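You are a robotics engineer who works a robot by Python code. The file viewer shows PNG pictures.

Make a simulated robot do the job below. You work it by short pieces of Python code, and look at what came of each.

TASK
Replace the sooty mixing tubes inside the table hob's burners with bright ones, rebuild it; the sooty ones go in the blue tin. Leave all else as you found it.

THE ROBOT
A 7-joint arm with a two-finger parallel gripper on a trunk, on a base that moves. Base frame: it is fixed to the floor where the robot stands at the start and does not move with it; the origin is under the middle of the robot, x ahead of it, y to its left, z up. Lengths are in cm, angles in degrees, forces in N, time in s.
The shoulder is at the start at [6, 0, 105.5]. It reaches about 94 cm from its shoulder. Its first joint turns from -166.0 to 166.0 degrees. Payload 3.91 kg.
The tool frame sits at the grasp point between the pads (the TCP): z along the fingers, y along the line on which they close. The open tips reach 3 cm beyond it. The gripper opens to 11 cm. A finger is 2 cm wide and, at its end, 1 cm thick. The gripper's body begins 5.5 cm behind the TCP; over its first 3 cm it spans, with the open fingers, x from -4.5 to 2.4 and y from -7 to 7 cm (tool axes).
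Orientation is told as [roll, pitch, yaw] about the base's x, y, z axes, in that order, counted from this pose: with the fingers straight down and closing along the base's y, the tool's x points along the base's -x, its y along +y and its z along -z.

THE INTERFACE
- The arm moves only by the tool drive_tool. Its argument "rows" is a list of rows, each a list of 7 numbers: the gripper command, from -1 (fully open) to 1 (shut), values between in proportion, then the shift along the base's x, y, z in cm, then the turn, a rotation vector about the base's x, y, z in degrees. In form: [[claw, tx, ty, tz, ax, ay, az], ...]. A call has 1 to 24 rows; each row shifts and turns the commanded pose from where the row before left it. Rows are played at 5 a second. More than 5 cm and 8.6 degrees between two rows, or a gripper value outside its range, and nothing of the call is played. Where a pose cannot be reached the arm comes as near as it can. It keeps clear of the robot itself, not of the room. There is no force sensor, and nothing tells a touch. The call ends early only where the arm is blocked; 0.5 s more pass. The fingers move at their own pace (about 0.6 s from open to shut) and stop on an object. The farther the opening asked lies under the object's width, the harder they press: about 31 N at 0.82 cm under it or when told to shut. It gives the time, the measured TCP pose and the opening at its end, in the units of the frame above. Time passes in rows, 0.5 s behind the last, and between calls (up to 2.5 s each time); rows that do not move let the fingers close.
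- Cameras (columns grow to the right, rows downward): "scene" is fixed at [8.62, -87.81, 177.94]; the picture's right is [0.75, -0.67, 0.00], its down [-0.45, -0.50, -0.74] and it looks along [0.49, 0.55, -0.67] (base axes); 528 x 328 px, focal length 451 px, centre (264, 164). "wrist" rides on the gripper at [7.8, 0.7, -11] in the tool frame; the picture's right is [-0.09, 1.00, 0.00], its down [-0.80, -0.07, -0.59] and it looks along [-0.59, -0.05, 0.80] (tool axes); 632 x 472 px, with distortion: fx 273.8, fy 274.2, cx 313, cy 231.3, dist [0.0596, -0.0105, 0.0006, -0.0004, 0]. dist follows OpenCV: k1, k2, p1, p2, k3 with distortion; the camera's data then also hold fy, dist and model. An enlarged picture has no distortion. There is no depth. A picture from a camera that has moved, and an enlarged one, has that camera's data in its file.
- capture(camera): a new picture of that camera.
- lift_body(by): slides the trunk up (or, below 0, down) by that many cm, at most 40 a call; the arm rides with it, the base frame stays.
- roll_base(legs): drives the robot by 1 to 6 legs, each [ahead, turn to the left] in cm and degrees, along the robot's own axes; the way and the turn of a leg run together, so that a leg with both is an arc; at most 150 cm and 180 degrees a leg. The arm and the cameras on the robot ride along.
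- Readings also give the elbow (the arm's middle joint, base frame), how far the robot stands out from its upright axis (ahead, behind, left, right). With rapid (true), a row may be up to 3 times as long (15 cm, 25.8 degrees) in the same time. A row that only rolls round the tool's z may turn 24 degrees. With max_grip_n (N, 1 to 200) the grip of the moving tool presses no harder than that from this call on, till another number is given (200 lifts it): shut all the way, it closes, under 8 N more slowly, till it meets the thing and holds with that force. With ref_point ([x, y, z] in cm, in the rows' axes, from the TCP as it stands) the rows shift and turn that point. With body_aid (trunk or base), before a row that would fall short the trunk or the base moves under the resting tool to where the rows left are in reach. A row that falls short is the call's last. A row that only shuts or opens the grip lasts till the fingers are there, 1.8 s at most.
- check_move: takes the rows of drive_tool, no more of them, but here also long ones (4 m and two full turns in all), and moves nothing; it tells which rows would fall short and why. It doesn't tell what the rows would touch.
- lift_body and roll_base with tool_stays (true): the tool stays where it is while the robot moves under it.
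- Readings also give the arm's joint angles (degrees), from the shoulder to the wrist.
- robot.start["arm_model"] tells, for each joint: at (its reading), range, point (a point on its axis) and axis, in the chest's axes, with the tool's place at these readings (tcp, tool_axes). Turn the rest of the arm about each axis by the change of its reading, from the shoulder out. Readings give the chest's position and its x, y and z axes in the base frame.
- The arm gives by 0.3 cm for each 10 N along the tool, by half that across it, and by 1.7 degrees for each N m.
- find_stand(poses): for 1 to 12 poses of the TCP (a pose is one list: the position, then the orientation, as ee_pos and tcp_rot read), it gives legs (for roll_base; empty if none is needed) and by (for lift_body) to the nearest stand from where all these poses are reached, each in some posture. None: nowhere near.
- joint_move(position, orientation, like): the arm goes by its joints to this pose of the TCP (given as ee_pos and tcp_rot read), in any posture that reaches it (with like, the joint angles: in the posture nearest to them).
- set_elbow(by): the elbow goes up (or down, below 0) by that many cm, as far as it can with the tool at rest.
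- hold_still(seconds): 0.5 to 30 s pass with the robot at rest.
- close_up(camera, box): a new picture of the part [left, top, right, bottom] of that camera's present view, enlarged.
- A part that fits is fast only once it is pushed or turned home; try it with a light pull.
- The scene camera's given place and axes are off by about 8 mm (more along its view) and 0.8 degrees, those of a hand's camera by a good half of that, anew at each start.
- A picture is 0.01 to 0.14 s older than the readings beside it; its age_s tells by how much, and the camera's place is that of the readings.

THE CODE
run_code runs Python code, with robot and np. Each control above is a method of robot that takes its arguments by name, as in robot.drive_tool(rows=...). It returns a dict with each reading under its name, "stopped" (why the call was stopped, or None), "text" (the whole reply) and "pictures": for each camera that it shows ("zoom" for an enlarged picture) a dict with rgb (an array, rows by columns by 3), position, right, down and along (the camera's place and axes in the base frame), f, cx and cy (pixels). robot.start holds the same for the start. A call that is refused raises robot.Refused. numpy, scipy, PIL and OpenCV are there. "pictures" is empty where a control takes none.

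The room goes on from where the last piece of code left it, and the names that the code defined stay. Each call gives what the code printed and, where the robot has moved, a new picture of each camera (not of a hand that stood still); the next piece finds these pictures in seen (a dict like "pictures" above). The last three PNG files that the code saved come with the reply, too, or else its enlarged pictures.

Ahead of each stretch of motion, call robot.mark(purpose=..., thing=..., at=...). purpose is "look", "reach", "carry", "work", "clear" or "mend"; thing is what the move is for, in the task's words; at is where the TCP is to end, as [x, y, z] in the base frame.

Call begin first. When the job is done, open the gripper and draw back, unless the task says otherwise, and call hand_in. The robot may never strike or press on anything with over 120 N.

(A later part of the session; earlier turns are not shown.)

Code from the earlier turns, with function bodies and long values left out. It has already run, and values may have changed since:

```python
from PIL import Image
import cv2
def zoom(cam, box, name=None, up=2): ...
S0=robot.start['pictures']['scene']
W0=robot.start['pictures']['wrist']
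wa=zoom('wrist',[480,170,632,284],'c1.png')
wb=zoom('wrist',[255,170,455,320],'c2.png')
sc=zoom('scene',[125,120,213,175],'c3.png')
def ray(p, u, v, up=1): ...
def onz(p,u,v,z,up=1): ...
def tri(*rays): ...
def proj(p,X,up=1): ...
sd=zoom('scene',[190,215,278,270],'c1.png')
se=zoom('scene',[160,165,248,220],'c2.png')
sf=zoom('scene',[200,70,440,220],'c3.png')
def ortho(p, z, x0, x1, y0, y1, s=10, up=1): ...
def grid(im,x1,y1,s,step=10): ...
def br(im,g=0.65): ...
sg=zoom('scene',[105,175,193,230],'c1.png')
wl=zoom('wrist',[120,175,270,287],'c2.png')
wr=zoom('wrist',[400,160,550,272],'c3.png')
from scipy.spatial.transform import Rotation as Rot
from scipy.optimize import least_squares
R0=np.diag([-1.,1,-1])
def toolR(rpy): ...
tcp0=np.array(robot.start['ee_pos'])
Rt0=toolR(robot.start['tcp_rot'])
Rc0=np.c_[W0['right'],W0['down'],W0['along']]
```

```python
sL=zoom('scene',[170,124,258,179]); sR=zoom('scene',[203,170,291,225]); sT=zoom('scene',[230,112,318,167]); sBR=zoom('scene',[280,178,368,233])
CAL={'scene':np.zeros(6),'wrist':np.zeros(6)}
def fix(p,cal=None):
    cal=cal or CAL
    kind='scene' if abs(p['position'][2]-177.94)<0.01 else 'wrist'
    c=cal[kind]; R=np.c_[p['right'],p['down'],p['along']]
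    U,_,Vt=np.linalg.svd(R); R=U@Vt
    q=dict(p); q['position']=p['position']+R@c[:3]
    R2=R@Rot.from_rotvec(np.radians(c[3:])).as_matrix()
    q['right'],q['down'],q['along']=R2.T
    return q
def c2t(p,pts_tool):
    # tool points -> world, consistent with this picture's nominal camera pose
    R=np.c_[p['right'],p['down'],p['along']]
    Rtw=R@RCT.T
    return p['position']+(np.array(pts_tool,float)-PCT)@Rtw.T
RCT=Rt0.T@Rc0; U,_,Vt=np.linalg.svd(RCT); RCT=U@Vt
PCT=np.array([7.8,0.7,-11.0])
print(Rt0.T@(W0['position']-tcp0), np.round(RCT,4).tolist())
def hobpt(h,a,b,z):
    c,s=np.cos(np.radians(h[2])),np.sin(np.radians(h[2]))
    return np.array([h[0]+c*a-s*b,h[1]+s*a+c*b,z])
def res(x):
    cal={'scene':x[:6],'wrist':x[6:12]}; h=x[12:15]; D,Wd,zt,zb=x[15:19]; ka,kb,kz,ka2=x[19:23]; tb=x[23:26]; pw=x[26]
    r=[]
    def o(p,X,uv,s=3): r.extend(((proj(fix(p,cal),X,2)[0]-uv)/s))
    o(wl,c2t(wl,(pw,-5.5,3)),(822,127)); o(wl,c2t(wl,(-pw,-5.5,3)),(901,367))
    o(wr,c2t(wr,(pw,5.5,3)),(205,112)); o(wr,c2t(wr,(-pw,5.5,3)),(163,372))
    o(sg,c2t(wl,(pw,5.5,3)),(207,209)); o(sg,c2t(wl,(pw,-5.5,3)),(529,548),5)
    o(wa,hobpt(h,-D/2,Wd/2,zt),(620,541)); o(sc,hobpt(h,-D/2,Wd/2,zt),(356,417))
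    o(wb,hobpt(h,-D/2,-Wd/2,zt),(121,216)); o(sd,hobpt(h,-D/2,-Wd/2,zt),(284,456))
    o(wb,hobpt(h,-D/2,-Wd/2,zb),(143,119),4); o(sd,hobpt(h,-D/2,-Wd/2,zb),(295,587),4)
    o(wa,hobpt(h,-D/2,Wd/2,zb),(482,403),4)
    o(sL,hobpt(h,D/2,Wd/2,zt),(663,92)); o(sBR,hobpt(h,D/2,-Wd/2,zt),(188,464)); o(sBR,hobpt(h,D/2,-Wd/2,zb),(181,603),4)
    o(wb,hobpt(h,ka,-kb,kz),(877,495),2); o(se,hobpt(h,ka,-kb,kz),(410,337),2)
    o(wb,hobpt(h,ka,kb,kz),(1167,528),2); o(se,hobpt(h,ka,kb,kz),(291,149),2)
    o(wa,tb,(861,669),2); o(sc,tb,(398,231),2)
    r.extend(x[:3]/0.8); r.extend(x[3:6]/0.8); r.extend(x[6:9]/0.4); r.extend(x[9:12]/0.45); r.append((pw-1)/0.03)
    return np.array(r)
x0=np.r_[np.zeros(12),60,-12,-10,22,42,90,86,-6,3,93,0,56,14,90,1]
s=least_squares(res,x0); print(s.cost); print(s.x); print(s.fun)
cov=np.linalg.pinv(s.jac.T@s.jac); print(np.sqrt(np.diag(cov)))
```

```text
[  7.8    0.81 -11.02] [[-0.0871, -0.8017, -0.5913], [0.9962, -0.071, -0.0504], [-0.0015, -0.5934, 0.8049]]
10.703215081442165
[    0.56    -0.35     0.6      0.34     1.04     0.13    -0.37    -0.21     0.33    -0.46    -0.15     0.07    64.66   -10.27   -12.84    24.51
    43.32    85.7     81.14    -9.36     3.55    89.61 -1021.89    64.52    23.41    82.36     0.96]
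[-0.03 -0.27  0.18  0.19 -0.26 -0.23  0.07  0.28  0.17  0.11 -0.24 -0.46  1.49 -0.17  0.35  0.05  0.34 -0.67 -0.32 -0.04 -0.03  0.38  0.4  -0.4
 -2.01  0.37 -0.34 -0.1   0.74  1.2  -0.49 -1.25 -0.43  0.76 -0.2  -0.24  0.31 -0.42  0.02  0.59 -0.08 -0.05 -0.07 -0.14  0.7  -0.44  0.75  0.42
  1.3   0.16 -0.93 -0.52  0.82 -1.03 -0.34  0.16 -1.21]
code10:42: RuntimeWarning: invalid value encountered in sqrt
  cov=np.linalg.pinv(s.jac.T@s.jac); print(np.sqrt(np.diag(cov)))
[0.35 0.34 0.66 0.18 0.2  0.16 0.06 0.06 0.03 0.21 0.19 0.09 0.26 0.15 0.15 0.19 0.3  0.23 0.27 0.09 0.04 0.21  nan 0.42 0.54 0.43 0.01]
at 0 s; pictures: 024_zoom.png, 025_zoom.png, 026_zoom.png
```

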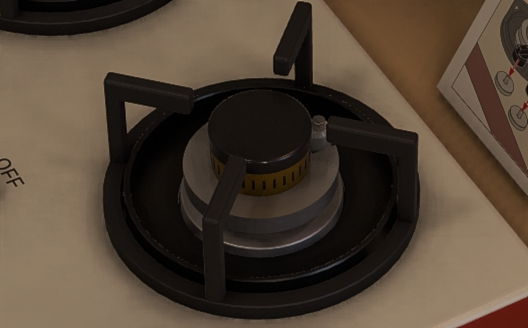

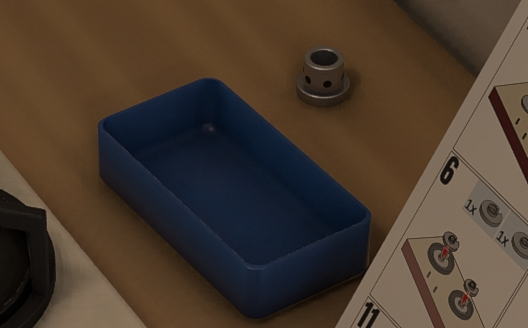

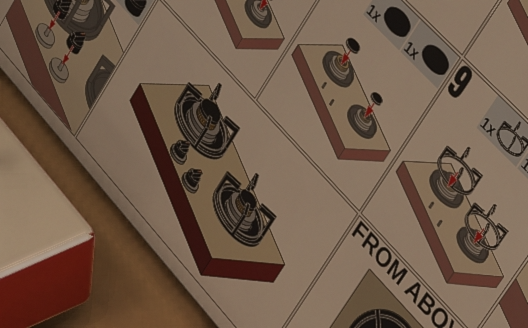

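```python
CAL['scene']=s.x[:6].copy(); CAL['wrist']=s.x[6:12].copy(); HOB=s.x[12:15].copy()
Image.fromarray(grid(br(ortho(fix(S0),79.8,30,125,-90,50,8)),125,50,8)).save('c1.png')
def circ(p,c,r,n=120):
    t=np.linspace(0,2*np.pi,n); return np.c_[c[0]+r*np.cos(t),c[1]+r*np.sin(t),np.full(n,c[2])]
def fitcircle(obs,x0,z=None,c=None):
    # obs: list of (pic, [(u,v)...], up); fit horizontal circle
    def unpack(x):
        x=list(x)
        cc=c if c is not None else (x.pop(0),x.pop(0))
        zz=z if z is not None else x.pop(0)
        return cc[0],cc[1],zz,x.pop(0)
    def f(x):
        cx,cy,zz,r=unpack(x); out=[]
        for p,pts,up in obs:
            q=fix(p)
            for u,v in pts:
                P=onz(q,u,v,zz,up); out.append(np.hypot(P[0]-cx,P[1]-cy)-r)
        return np.array(out)
    s_=least_squares(f,x0); return np.array(unpack(s_.x)),np.abs(s_.fun).max()
# support ring outer bottom edge (near side) at hob top
cR,e=fitcircle([(sR,[(208,425),(240,520),(330,592),(430,626),(530,637),(640,622),(740,575),(815,500),(839,420)],2)],[63,-20,7],z=85.7); print('ringR',cR,e)
cL,e=fitcircle([(sL,[(210,430),(250,515),(340,582),(430,610),(520,617),(620,602),(720,560),(800,480),(827,400)],2)],[63,-20,7],z=85.7); print('ringL',cL,e)
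print('capR',fitcircle([(sR,[(416,255),(440,207),(520,180),(590,197),(623,250),(600,298),(520,324),(450,305)],2)],[90,2],c=cR[:2]))
print('capL',fitcircle([(sL,[(391,272),(420,222),(508,195),(590,217),(625,265),(595,315),(510,340),(430,322)],2)],[90,2],c=cL[:2]))
print('baseR top',fitcircle([(sR,[(365,330),(385,275),(380,378),(470,430),(530,436),(620,412),(678,325)],2)],[88,3],c=cR[:2]))
print('baseR bot',fitcircle([(sR,[(385,415),(470,461),(530,467),(620,443),(672,378)],2)],[88,3],c=cR[:2]))
print('baseL top',fitcircle([(sL,[(349,345),(370,292),(375,400),(450,438),(520,443),(620,417),(678,335)],2)],[88,3],c=cL[:2]))
for nm,p,pts in (('R',sR,[(222,150),(381,183),(608,6),(562,113),(832,270),(660,240),(425,440),(472,316)]),('L',sL,[(222,176),(361,200),(608,50),(560,138),(803,280),(655,257),(400,425),(448,327)])):
    for z in (91,91.5,92):
        P=np.array([onz(fix(p),u,v,z,2) for u,v in pts]); print(nm,z,P[:,:2].mean(0))
    print(P)
print('tin top',[onz(fix(sT),u,v,83.5,2) for u,v in [(195,250),(422,148),(750,425),(508,548)]])
print('tin bot',[onz(fix(sT),u,v,79.8,2) for u,v in [(198,355),(510,645),(742,540)]])
print('tube far',onz(fix(sT),648,114,82.4,2))
```

```text
ringR [ 65.36 -21.28  85.7    7.45] 0.08682652267634694
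ringL [ -87532.6  -115084.84      85.7   144628.5 ] 4.58870426894282
capR (array([ 65.36, -21.28,  90.5 ,   2.34]), np.float64(0.0683978733767363))
capL (array([ -87532.6 , -115084.84,     177.8 ,  144526.7 ]), np.float64(2.6193447411060333e-10))
baseR top (array([ 65.36, -21.28,  88.17,   3.62]), np.float64(0.08104400282704516))
baseR bot (array([ 65.36, -21.28,  87.13,   3.61]), np.float64(0.10798614893023961))
baseL top (array([ -87532.6 , -115084.84,     177.8 ,  144526.7 ]), np.float64(0.0))
R 91 [ 65.84 -20.69]
R 91.5 [ 65.52 -21.08]
R 92 [ 65.19 -21.46]
[[ 61.44 -15.38  92.  ]
 [ 63.45 -18.64  92.  ]
 [ 71.24 -17.65  92.  ]
 [ 68.02 -19.67  92.  ]
 [ 69.16 -27.53  92.  ]
 [ 66.93 -24.25  92.  ]
 [ 59.07 -25.37  92.  ]
 [ 62.25 -23.22  92.  ]]
L 91 [70.75  0.77]
L 91.5 [70.39  0.27]
L 92 [70.04 -0.24]
[[65.94  6.31 92.  ]
 [67.99  3.16 92.  ]
 [76.57  3.9  92.  ]
 [73.32  1.8  92.  ]
 [74.29 -6.76 92.  ]
 [72.11 -3.59 92.  ]
 [63.5  -4.46 92.  ]
 [66.6  -2.3  92.  ]]
tin top [array([87.97,  5.13, 83.5 ]), array([96.09,  4.37, 83.5 ]), array([ 94.2 , -10.96,  83.5 ]), array([ 85.71, -10.26,  83.5 ])]
tin bot [array([87.88,  4.97, 79.8 ]), array([ 85.97, -10.19,  79.8 ]), array([ 93.79, -11.34,  79.8 ])]
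tube far [103.27   2.19  82.4 ]
at 0 s; pictures: c1.png
```

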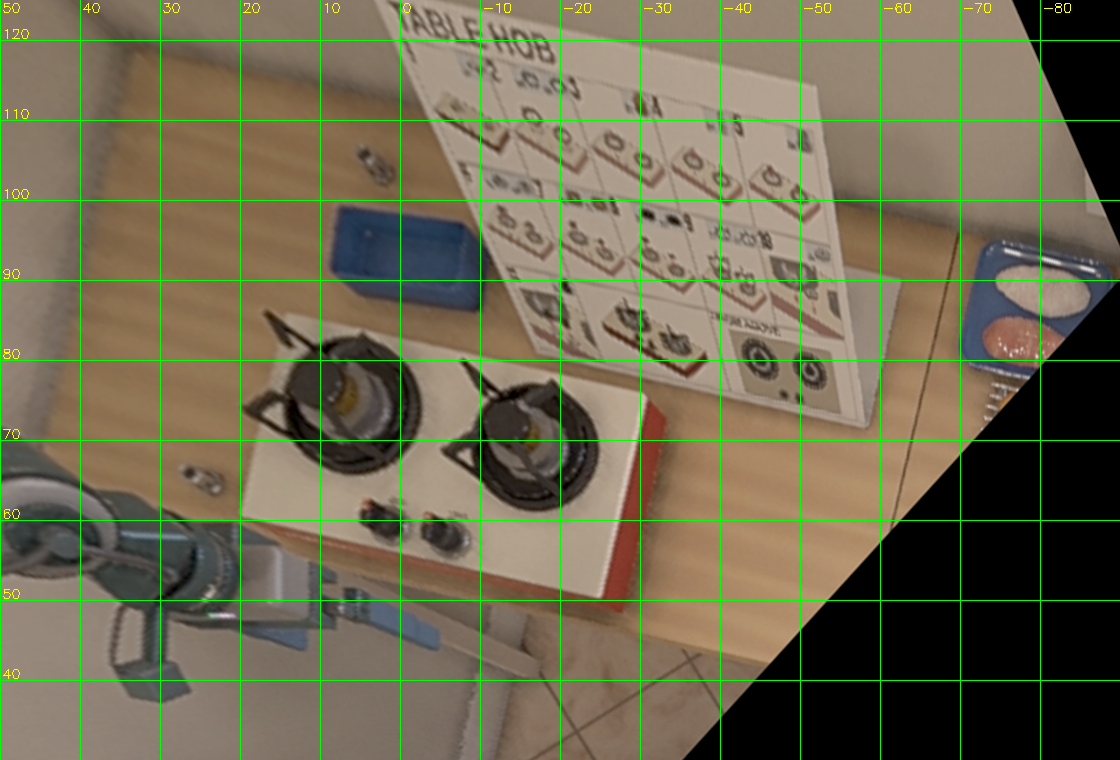

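```python
cL,e=fitcircle([(sL,[(210,430),(250,515),(340,582),(430,610),(520,617),(620,602),(720,560),(800,480),(827,400)],2)],[70,0,7],z=85.7); print('ringL',cL,e)
print('capL',fitcircle([(sL,[(391,272),(420,222),(508,195),(590,217),(625,265),(595,315),(510,340),(430,322)],2)],[90,2],c=cL[:2]))
print('baseL top',fitcircle([(sL,[(349,345),(370,292),(375,400),(450,438),(520,443),(620,417),(678,335)],2)],[88,3],c=cL[:2]))
poses=[[103.3,2.2,83.5,0,0,-13],[103.3,2.2,95,0,0,-13],[91,-1,85,0,0,-13],[64.5,23.4,83.5,0,0,-13],[70.6,-18,91.5,0,0,32],[70.6,-18,103,0,0,32],[64,-48,85,0,0,32],[55,-24,88,0,0,-13],[84,26,85,0,0,32],[61,6,88,0,0,-13]]
r=robot.find_stand(poses=poses); print(r['text'])
# card corners
for nm,uv in (('BL',(336,500)),):
    print(nm,onz(fix(sf),*uv,79.8,2))
B1=onz(fix(sf),336,500,79.8,2)
n=np.array([np.sin(np.radians(12.8)),np.cos(np.radians(12.8)),0])
o,d=ray(fix(sf),545,135,2); t=((B1-o)@n)/(d@n); print('card TL',o+t*d)
q=zoom('scene',[0,130,320,328],'c1.png')
```

```text
ringL [70.27  0.1  85.7   7.95] 0.12111843365201302
capL (array([70.27,  0.1 , 90.44,  2.93]), np.float64(0.16299297330176765))
baseL top (array([70.27,  0.1 , 88.16,  4.25]), np.float64(0.08758086908256146))
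legs: [[37.5, 0.0]]
by: -20.0
BL [ 80.97 -17.11  79.8 ]
card TL [ 95.62 -20.44 105.86]
at 0 s; pictures: scene, wrist, c1.png
```

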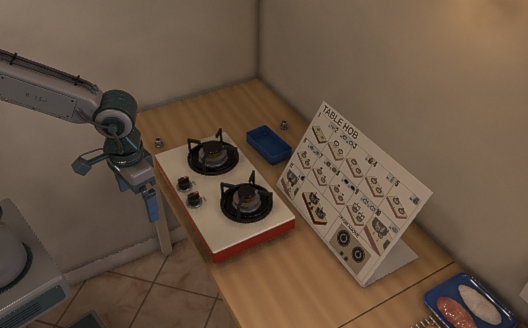

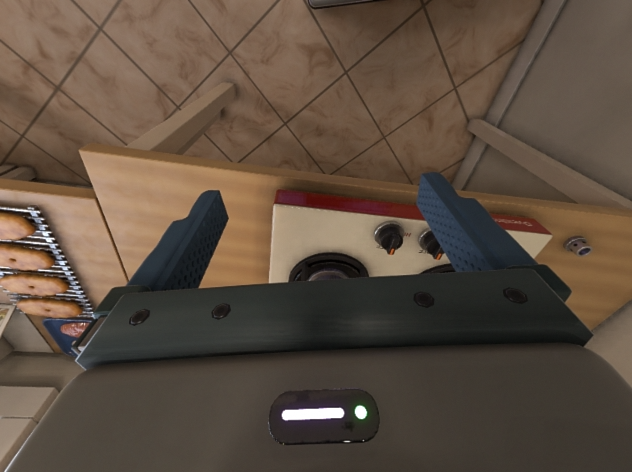

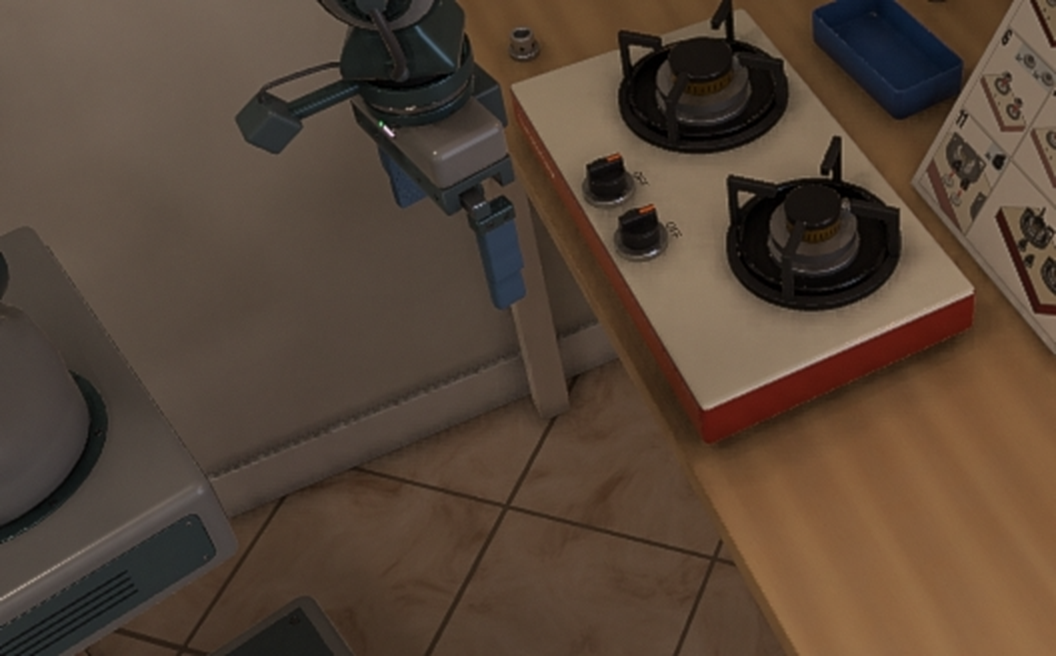

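```python
for z in (70,75,80,85):
    print(z,onz(fix(q),208,480,z,2),onz(fix(q),32,226,z,2),onz(fix(q),240,548,z-8,2))
for z in (20,30): print('base corner',onz(fix(q),308,596,z,2))
print('table edge',[onz(fix(q),u,v,79.8,2) for u,v in [(790,650),(700,470),(600,305)]])
print('leg',onz(fix(q),555,418,0,2))
fw=fix(W0)
print('table corner R',onz(fw,80,150,79.8),'edge',onz(fw,270,175,79.8),onz(fw,630,213,79.8),'legR foot',onz(fw,232,84,0), 'base', onz(fw,311,8,20),onz(fw,311,8,30))
AM=robot.start['arm_model']
def fk(qd):
    T=np.eye(4); pts=[]
    for i in range(7):
        a=np.array(AM['axis'][i]); a/=np.linalg.norm(a); p=np.array(AM['point'][i])
        pts.append((T@np.r_[p,1])[:3])
        R=Rot.from_rotvec(a*np.radians(qd[i]-AM['at'][i])).as_matrix()
        M=np.eye(4); M[:3,:3]=R; M[:3,3]=p-R@p; T=T@M
    return (T@np.r_[AM['tcp'],1])[:3], T[:3,:3]@np.array(AM['tool_axes']).T, np.array(pts)
lo,hi=np.array(AM['range']).T
def ik(P,yaw,chest,head=0,q0=None):
    Rh=Rot.from_euler('z',head,degrees=True).as_matrix()
    Pt=Rh.T@(np.array(P)-chest); Rt=Rh.T@toolR([0,0,yaw]); q0=np.array(q0 if q0 is not None else AM['at'])
    def f(q):
        p,R,_=fk(q); return np.r_[p-Pt,30*Rot.from_matrix(R@Rt.T).as_rotvec(),0.002*(q-q0),0.01*q[2]]
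    s_=least_squares(f,q0,bounds=(lo,hi)); return s_.x.round(0),round(np.linalg.norm(s_.fun[:6]),2)
for chest,head in (([29,0,105.4],0),([31,-3,105.4],-13)):
    print(chest)
    for p in poses: print(p,*ik(p[:3],p[5],np.array(chest),head))
```

```text
70 [18.7   3.81 70.  ] [18.66 44.08 70.  ] [18.41  1.99 62.  ]
75 [18.27 -0.44 75.  ] [18.24 37.97 75.  ] [18.03 -1.88 67.  ]
80 [17.85 -4.68 80.  ] [17.81 31.85 80.  ] [17.64 -5.76 72.  ]
85 [17.42 -8.92 85.  ] [17.39 25.74 85.  ] [17.26 -9.63 77.  ]
base corner [24.67 23.21 20.  ]
base corner [23.71 16.19 30.  ]
table edge [array([ 41.98, -45.45,  79.8 ]), array([ 46.51, -29.27,  79.8 ]), array([ 50.48, -10.08,  79.8 ])]
leg [66.54 39.6   0.  ]
table corner R [ 39.82 -56.57  79.8 ] edge [ 45.97 -29.6   79.8 ] [58.76 29.48 79.8 ] legR foot [ 43.77 -54.04   0.  ] base [ 24.92 -21.38  20.  ] [ 25.18 -21.34  30.  ]
[29, 0, 105.4]
[103.3, 2.2, 83.5, 0, 0, -13] [-2. 65. -0. 55.  0. 60. 15.] 0.0
[103.3, 2.2, 95, 0, 0, -13] [-2. 57.  0. 51. -0. 72. 15.] 0.0
[91, -1, 85, 0, 0, -13] [ 1. 46. -0. 92.  0. 42. 12.] 0.0
[64.5, 23.4, 83.5, 0, 0, -13] [-40.  31.  -2. 130.   3.  19.  49.] 0.0
[70.6, -18, 91.5, 0, 0, 32] [ 28.  22.   1. 125.  -1.  33. -58.] 0.0
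[70.6, -18, 103, 0, 0, 32] [ 28.  10.   1. 119.  -0.  52. -59.] 0.0
[64, -48, 85, 0, 0, 32] [ 60.  46.   1.  92.  -1.  42. -90.] 0.0
[55, -24, 88, 0, 0, -13] [ 50.  19.  -0. 141.   0.  20. -37.] 0.0
[84, 26, 85, 0, 0, 32] [-27.  45.   1.  94.  -1.  41.  -3.] 0.0
[61, 6, 88, 0, 0, -13] [-13.  16.   0. 147.  -0.  18.  26.] 1.04
[31, -3, 105.4]
[103.3, 2.2, 83.5, 0, 0, -13] [-19.  62.   0.  61.  -0.  57.  19.] 0.0
[103.3, 2.2, 95, 0, 0, -13] [-18.  54.   0.  58.  -0.  68.  19.] 0.0
[91, -1, 85, 0, 0, -13] [-16.  44.   0.  97.  -0.  39.  17.] 0.0
[64.5, 23.4, 83.5, 0, 0, -13] [-59.  32.  -1. 127.   2.  20.  56.] 0.0
[70.6, -18, 91.5, 0, 0, 32] [ 10.  18.   2. 131.  -1.  30. -53.] 0.0
[70.6, -18, 103, 0, 0, 32] [ 10.   5.   1. 125.  -0.  50. -54.] 0.0
[64, -48, 85, 0, 0, 32] [ 46.  41.   2. 103.  -2.  36. -88.] 0.0
[55, -24, 88, 0, 0, -13] [ 35.  16.   1. 147.  -0.  18. -34.] 0.99
[84, 26, 85, 0, 0, 32] [-45.  46.   1.  92.  -1.  42.   2.] 0.0
[61, 6, 88, 0, 0, -13] [-35.  16.   1. 147.  -1.  19.  37.] 1.38
at 0 s; pictures: none, as the robot has not moved
```

```python
robot.mark(purpose='reach',thing='pan support of the right burner',at=[62.3,-21.4,109.8])
r=robot.roll_base(legs=[[27,0]]); print(r['text'])
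```

```text
t: 2.0
ee_pos: [62.15, -21.52, 109.82]
tcp_rot: [0.0, 0.0, -0.2]
grip_width: 11.0
joint angles: [41.5, -0.4, 5.4, 118.5, 0.0, 61.9, -36.1]
elbow: [35.82, -2.03, 143.53]
trunk travel left (down, up): [-50.0, 11.0]
robot x, y, heading: [26.7, 0.05, -0.3]
stands out: [40.8, 25.0, 25.8, 28.3]
chest position: [26.95, -0.07, 105.43]
chest axes: [[1.0, -0.0035, 0.0003], [0.0035, 1.0, 0.0], [-0.0003, 0.0, 1.0]]
at 2 s; pictures: scene, wrist
```

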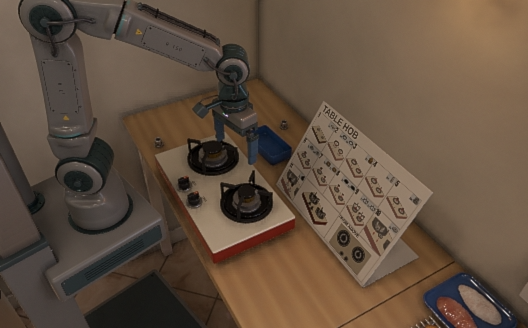

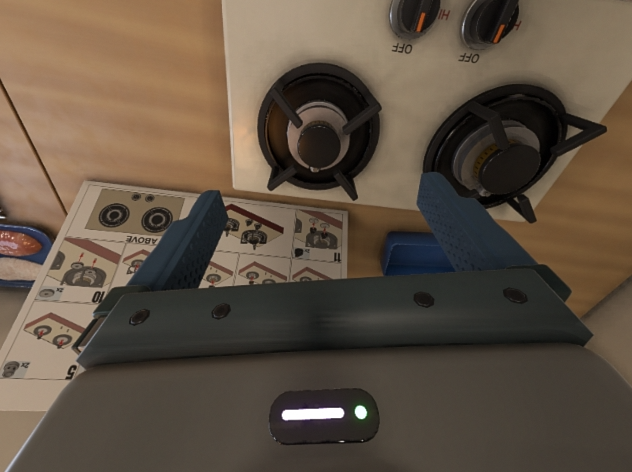

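```python
W1=seen['wrist']; S1=seen['scene']; st1=r
w1R=zoom('wrist',[225,55,425,205],'c1.png')
w1L=zoom('wrist',[412,75,612,225],'c2.png')
w1K=zoom('wrist',[370,0,530,120],'c3.png')
sg1=zoom('scene',[190,115,278,170])
```

```text
at 2 s; pictures: c1.png, c2.png, c3.png
```

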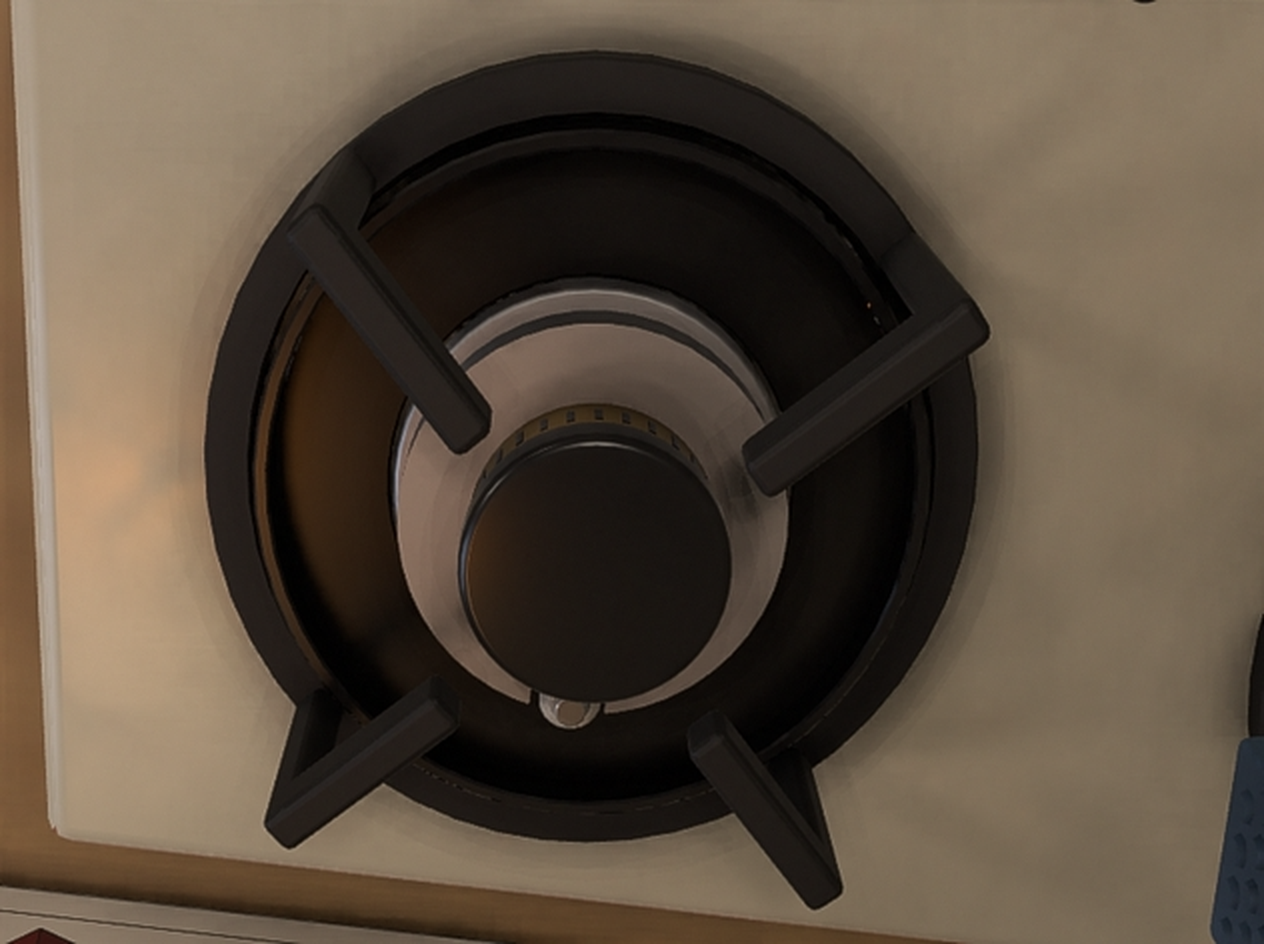

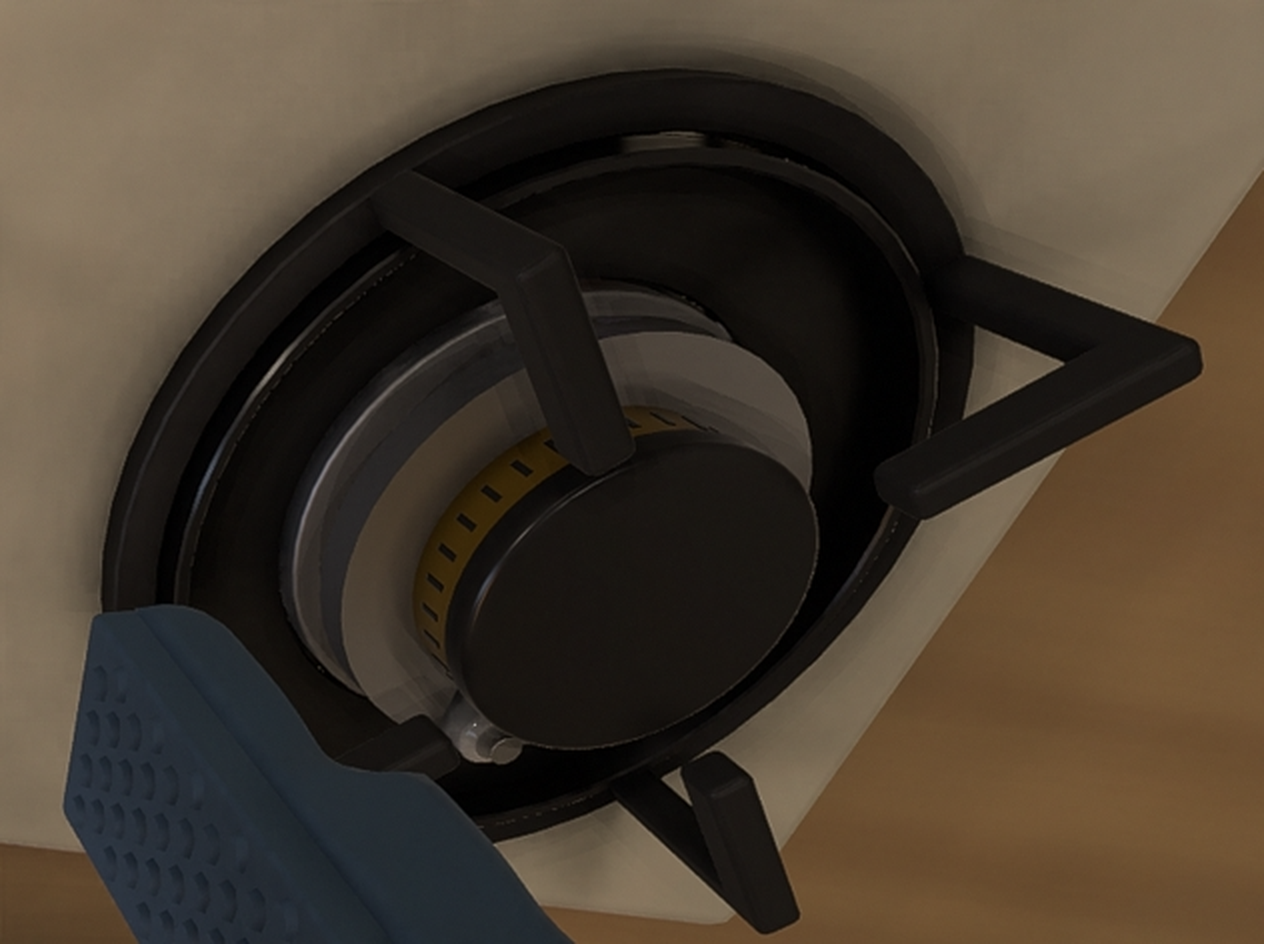

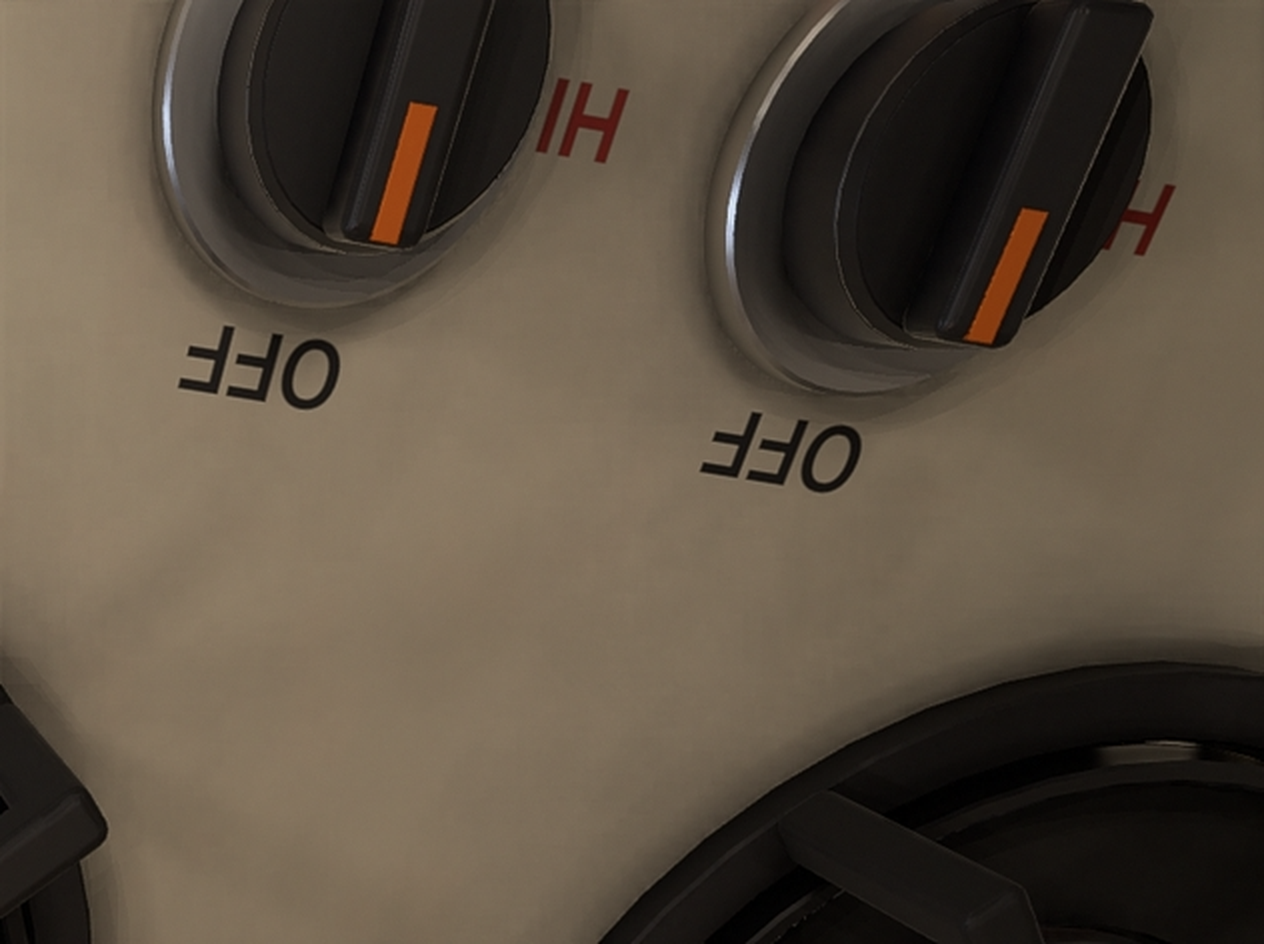

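```python
OBS=[]  # (name, pic, u, v, sigma_px(2x))
def ob(name,p,u,v,s=2.5): OBS.append((name,p,u,v,s))
ob('kRi',wb,877,495,2);ob('kRi',se,410,337,2);ob('kRi',w1K,423,104,2)
ob('kLi',wb,1167,528,2);ob('kLi',se,291,149,2);ob('kLi',w1K,1033,210,2);ob('kLi',wr,359,789,2)
ob('kRo',wb,862,534,2);ob('kRo',se,458,318,2);ob('kRo',w1K,384,242,2)
ob('kLo',wb,1151,565,2);ob('kLo',se,339,133,2);ob('kLo',w1K,979,343,2);ob('kLo',wr,335,840,2)
ob('T_H',w1K,596,124);ob('T_H',wb,974,407);ob('T_H',wr,97,628)
ob('T_FR',w1K,179,385);ob('T_FR',wb,771,490);ob('T_FR',se,560,428)
ob('T_FL',w1K,701,470);ob('T_FL',wb,1036,519);ob('T_FL',wr,182,777);ob('T_FL',se,439,242)
ob('T_OR',w1K,311,374);ob('T_OR',se,518,389);ob('T_OL',w1K,832,458);ob('T_OL',se,399,206)
ob('tubeL',wa,861,669,2);ob('tubeL',sc,398,231,2)
ob('hFL',wa,620,541,4);ob('hFL',sc,356,417,4);ob('hFR',wb,121,216,4);ob('hFR',sd,284,456,4)
ob('hBR',w1R,54,838,4);ob('hBR',sBR,188,464,4);ob('hBL',w1L,724,925,4);ob('hBL',sL,663,92,4)
ob('igR',w1R,570,713,3);ob('igR',sR,638,238,3);ob('igL',w1L,506,750,3);ob('igL',sL,640,256,3)
FING=[(wl,(1,-5.5,3),822,127),(wl,(-1,-5.5,3),901,367),(wr,(1,5.5,3),205,112),(wr,(-1,5.5,3),163,372)]
def key(p): return tuple(np.round(p['position'],2))
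STN={}
def isw(p): return abs(p['position'][2]-177.94)>0.01
def fix(p,cal=None,stn=None):
    cal=cal or CAL; stn=STN if stn is None else stn
    c=cal['wrist' if isw(p) else 'scene']; R=np.c_[p['right'],p['down'],p['along']]
    U,_,Vt=np.linalg.svd(R); R=U@Vt
    pos=np.array(p['position'],float)
    if key(p) in stn:
        e=stn[key(p)]; pos=pos+e[:3]; R=Rot.from_rotvec(np.radians(e[3:])).as_matrix()@R
    q=dict(p); q['position']=pos+R@c[:3]
    R2=R@Rot.from_rotvec(np.radians(c[3:])).as_matrix()
    q['right'],q['down'],q['along']=R2.T
    return q
PTS={}
def BA(verbose=True):
    global STN,HOBP
    names=sorted({o[0] for o in OBS if o[0][0]!='h'})
    keys=sorted({key(o[1]) for o in OBS if isw(o[1])})
    init=[]
    for n in names:
        rs=[ray(fix(o[1]),o[2],o[3],2) for o in OBS if o[0]==n]
        init.append(PTS.get(n, tri(*rs)[0] if len(rs)>1 else None))
    x0=np.r_[CAL['scene'],CAL['wrist'],HOBP,0.96,np.zeros(6*len(keys)),np.ravel(init)]
    def un(x):
        cal={'scene':x[:6],'wrist':x[6:12]}; h=x[12:18]; pw=x[18]
        stn={k:x[19+6*i:25+6*i] for i,k in enumerate(keys)}
        P=dict(zip(names,x[19+6*len(keys):].reshape(-1,3)))
        for n,(a,b) in dict(hFL=(-1,1),hFR=(-1,-1),hBL=(1,1),hBR=(1,-1)).items(): P[n]=hobpt(h,a*h[3]/2,b*h[4]/2,h[5])
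        return cal,h,pw,stn,P
    def f(x):
        cal,h,pw,stn,P=un(x); r=[]; cache={}
        for n,p,u,v,s_ in OBS:
            if id(p) not in cache: cache[id(p)]=fix(p,cal,stn)
            r.extend((proj(cache[id(p)],P[n],2)[0]-(u,v))/s_)
        for p,t,u,v in FING: r.extend((proj(fix(p,cal,{}),c2t(p,(t[0]*pw,t[1],t[2])),2)[0]-(u,v))/4)
        r.extend((proj(fix(sg,cal),c2t(wl,(pw,5.5,3)),2)[0]-(207,209))/5)
        r.extend((proj(fix(sg,cal),c2t(wl,(pw,-5.5,3)),2)[0]-(529,548))/7)
        for n in names:
            if n.startswith('T_'): r.append((P[n][2]-h[5])/0.03)
        r.append((P['kRi'][2]-P['kLi'][2])/0.03)
        for k in keys: r.extend(stn[k][:3]/0.05); r.extend(stn[k][3:]/0.08)
        r.extend(x[:3]/0.8); r.extend(x[3:6]/0.8); r.extend(x[6:9]/0.4); r.extend(x[9:12]/0.45); r.append((pw-0.97)/0.04)
        return np.array(r)
    s_=least_squares(f,x0,loss='soft_l1',f_scale=1.5)
    cal,h,pw,stn,P=un(s_.x); CAL.update(cal); STN=stn; HOBP=h; PTS.update(P)
    sd_=np.sqrt(np.diag(np.linalg.pinv(s_.jac.T@s_.jac)))
    if verbose:
        print('cost',s_.cost,'n',len(s_.fun)-len(x0)); print(cal,sd_[:12]); print('hob',h,sd_[12:18],pw); print({k:v for k,v in P.items()})
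        print([(o[0],s_.fun[2*i:2*i+2].round(1).tolist()) for i,o in enumerate(OBS) if np.abs(s_.fun[2*i:2*i+2]).max()>1.5])
HOBP=np.r_[HOB,24.5,43.3,85.7]
BA()
```

```text
cost 7.22330396905716 n 60
{'scene': array([ 0.43, -0.51,  0.37,  0.21,  1.17,  0.23]), 'wrist': array([-0.32, -0.16,  0.33, -0.29, -0.32,  0.11])} [0.4  0.36 0.41 0.18 0.21 0.18 0.07 0.06 0.04 0.21 0.21 0.11]
hob [ 64.6  -10.53 -12.91  24.53  43.16  85.77] [0.14 0.14 0.17 0.11 0.19 0.14] 0.9587523466949179
{'T_FL': array([59.19, -6.38, 85.77]), 'T_FR': array([ 57.55, -13.38,  85.78]), 'T_H': array([55.28, -8.44, 85.77]), 'T_OL': array([59.21, -4.67, 85.77]), 'T_OR': array([ 57.59, -11.68,  85.77]), 'igL': array([73.73, -1.04, 89.42]), 'igR': array([ 68.08, -22.41,  89.73]), 'kLi': array([56.44, -4.74, 89.43]), 'kLo': array([57.69, -4.93, 89.34]), 'kRi': array([ 54.82, -11.7 ,  89.43]), 'kRo': array([ 56.04, -11.96,  89.39]), 'tubeL': array([64.77, 23.52, 82.02]), 'hFL': array([57.47, 13.24, 85.77]), 'hFR': array([ 47.82, -28.83,  85.77]), 'hBL': array([81.38,  7.76, 85.77]), 'hBR': array([ 71.73, -34.31,  85.77])}
[]
at 2 s; pictures: none, as the robot has not moved
```

```python
from scipy.ndimage import map_coordinates, gaussian_filter
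def overlay(p,curves,name=None,up=2,g=0.6,pts=None,crop=None):
    im=cv2.resize(br(p['rgb'],g),None,fx=up,fy=up,interpolation=cv2.INTER_CUBIC); q=fix(p)
    cols=[(0,255,0),(255,0,0),(0,200,255),(255,255,0),(255,0,255),(255,128,0)]
    for i,c in enumerate(curves):
        uv=proj(q,c,up)-0.5
        if len(c)>30:
            for a in uv[::2]: cv2.circle(im,tuple(np.round(a*16).astype(int).tolist()),14,cols[i%6],-1,cv2.LINE_AA,4)
        else: cv2.polylines(im,[np.round(uv*16).astype(np.int32)],False,cols[i%6],1,cv2.LINE_AA,4)
    if crop: im=im[crop[1]:crop[3],crop[0]:crop[2]]
    if name: Image.fromarray(im).save(name)
    return im
ringR=fitcircle([(w1R,[(205,450),(240,300),(400,105),(595,50),(800,118),(977,440),(930,640),(700,826),(580,841),(450,818),(250,630)],2)],[65,-21,7],z=86.1);print('ringR',ringR)
ringL=fitcircle([(w1L,[(102,570),(130,450),(250,282),(450,127),(650,69),(850,110),(945,207)],2)],[70,0,7],z=85.8);print('ringL',ringL)
capR=fitcircle([(w1R,[(465,570),(500,480),(595,442),(690,475),(732,570),(695,665),(597,702),(500,660)],2),(sR,[(416,255),(440,207),(520,180),(590,197),(623,250),(600,298),(520,324),(450,305)],2)],[65,-21,90,2]);print('capR',capR)
capL=fitcircle([(w1L,[(473,625),(530,520),(700,442),(800,480),(818,540),(770,650),(590,748),(490,715)],2),(sL,[(391,272),(420,222),(508,195),(590,217),(625,265),(595,315),(510,340),(430,322)],2)],[70,0,90,3]);print('capL',capL)
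baseR=fitcircle([(w1R,[(398,520),(430,630),(510,695),(640,708),(740,645),(788,530),(700,355),(595,322),(500,348)],2),(sR,[(365,330),(385,275),(380,378),(470,430),(530,436),(620,412),(678,325)],2)],[65,-21,88,3]);print('baseR',baseR)
baseL=fitcircle([(w1L,[(342,610),(360,690),(380,495),(480,395),(660,331),(770,367),(811,460)],2),(sL,[(349,345),(370,292),(375,400),(450,438),(520,443),(620,417),(678,335)],2)],[70,0,88,4]);print('baseL',baseL)
armsR=[((302,221),(425,440)),((474,438),(472,316)),((975,320),(222,150)),((760,470),(381,183)),((830,897),(608,6)),((708,745),(562,113)),((279,836),(832,270)),((447,713),(660,240))]
AR=[tri(ray(fix(w1R),*a,2),ray(fix(sR),*b,2)) for a,b in armsR]
for a in AR: print(a)
armsL=[((540,265),(400,425)),((612,462),(448,327)),((1196,357),(222,176)),((915,500),(361,200)),((780,923),(608,50)),((735,787),(560,138))]
AL=[tri(ray(fix(w1L),*a,2),ray(fix(sL),*b,2)) for a,b in armsL]
for a in AL: print(a)
overlay(w1R,[circ(0,c[0][:3],c[0][3]) for c in (ringR,capR,baseR)],'c1.png');
overlay(w1L,[circ(0,c[0][:3],c[0][3]) for c in (ringL,capL,baseL)],'c2.png');
print('card corners for table z',tri(ray(fix(W1),348.5,211),ray(fix(sf),336,500,2)))
w1c=zoom('wrist',[300,190,460,310],'c3.png')
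```

```text
ringR (array([ 65.29, -21.71,  86.1 ,   7.52]), np.float64(0.07040333238136487))
ringL (array([70.39, -0.03, 85.8 ,  8.23]), np.float64(0.09231256972529067))
capR (array([ 65.17, -21.64,  90.72,   2.33]), np.float64(0.04625872591773961))
capL (array([70.1 , -0.26, 90.61,  2.94]), np.float64(0.13432889718349417))
baseR (array([ 65.11, -21.71,  88.48,   3.59]), np.float64(0.05471229033607594))
baseL (array([70.2 , -0.21, 88.22,  4.22]), np.float64(0.07732139128573934))
(array([ 58.96, -25.58,  92.05]), [0.06, 0.06])
(array([ 62.26, -23.4 ,  91.98]), [0.01, 0.01])
(array([ 61.31, -15.61,  92.08]), [0.09, 0.09])
(array([ 63.25, -18.94,  92.14]), [0.1, 0.1])
(array([ 71.3 , -17.78,  91.87]), [0.02, 0.02])
(array([ 67.91, -19.95,  92.08]), [0.05, 0.05])
(array([ 68.97, -27.84,  92.12]), [0.07, 0.07])
(array([ 66.89, -24.47,  92.  ]), [0.03, 0.03])
(array([63.48, -4.57, 91.96]), [0.1, 0.1])
(array([66.83, -2.25, 91.7 ]), [0.02, 0.02])
(array([65.63,  5.62, 92.53]), [0.08, 0.08])
(array([67.52,  2.15, 92.73]), [0.0, 0.0])
(array([76.86,  3.98, 91.65]), [0.01, 0.01])
(array([73.9 ,  2.38, 91.18]), [0.04, 0.04])
card corners for table z (array([ 80.6 , -17.69,  80.18]), [0.06, 0.06])
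at 2 s; pictures: c1.png, c2.png, c3.png
```

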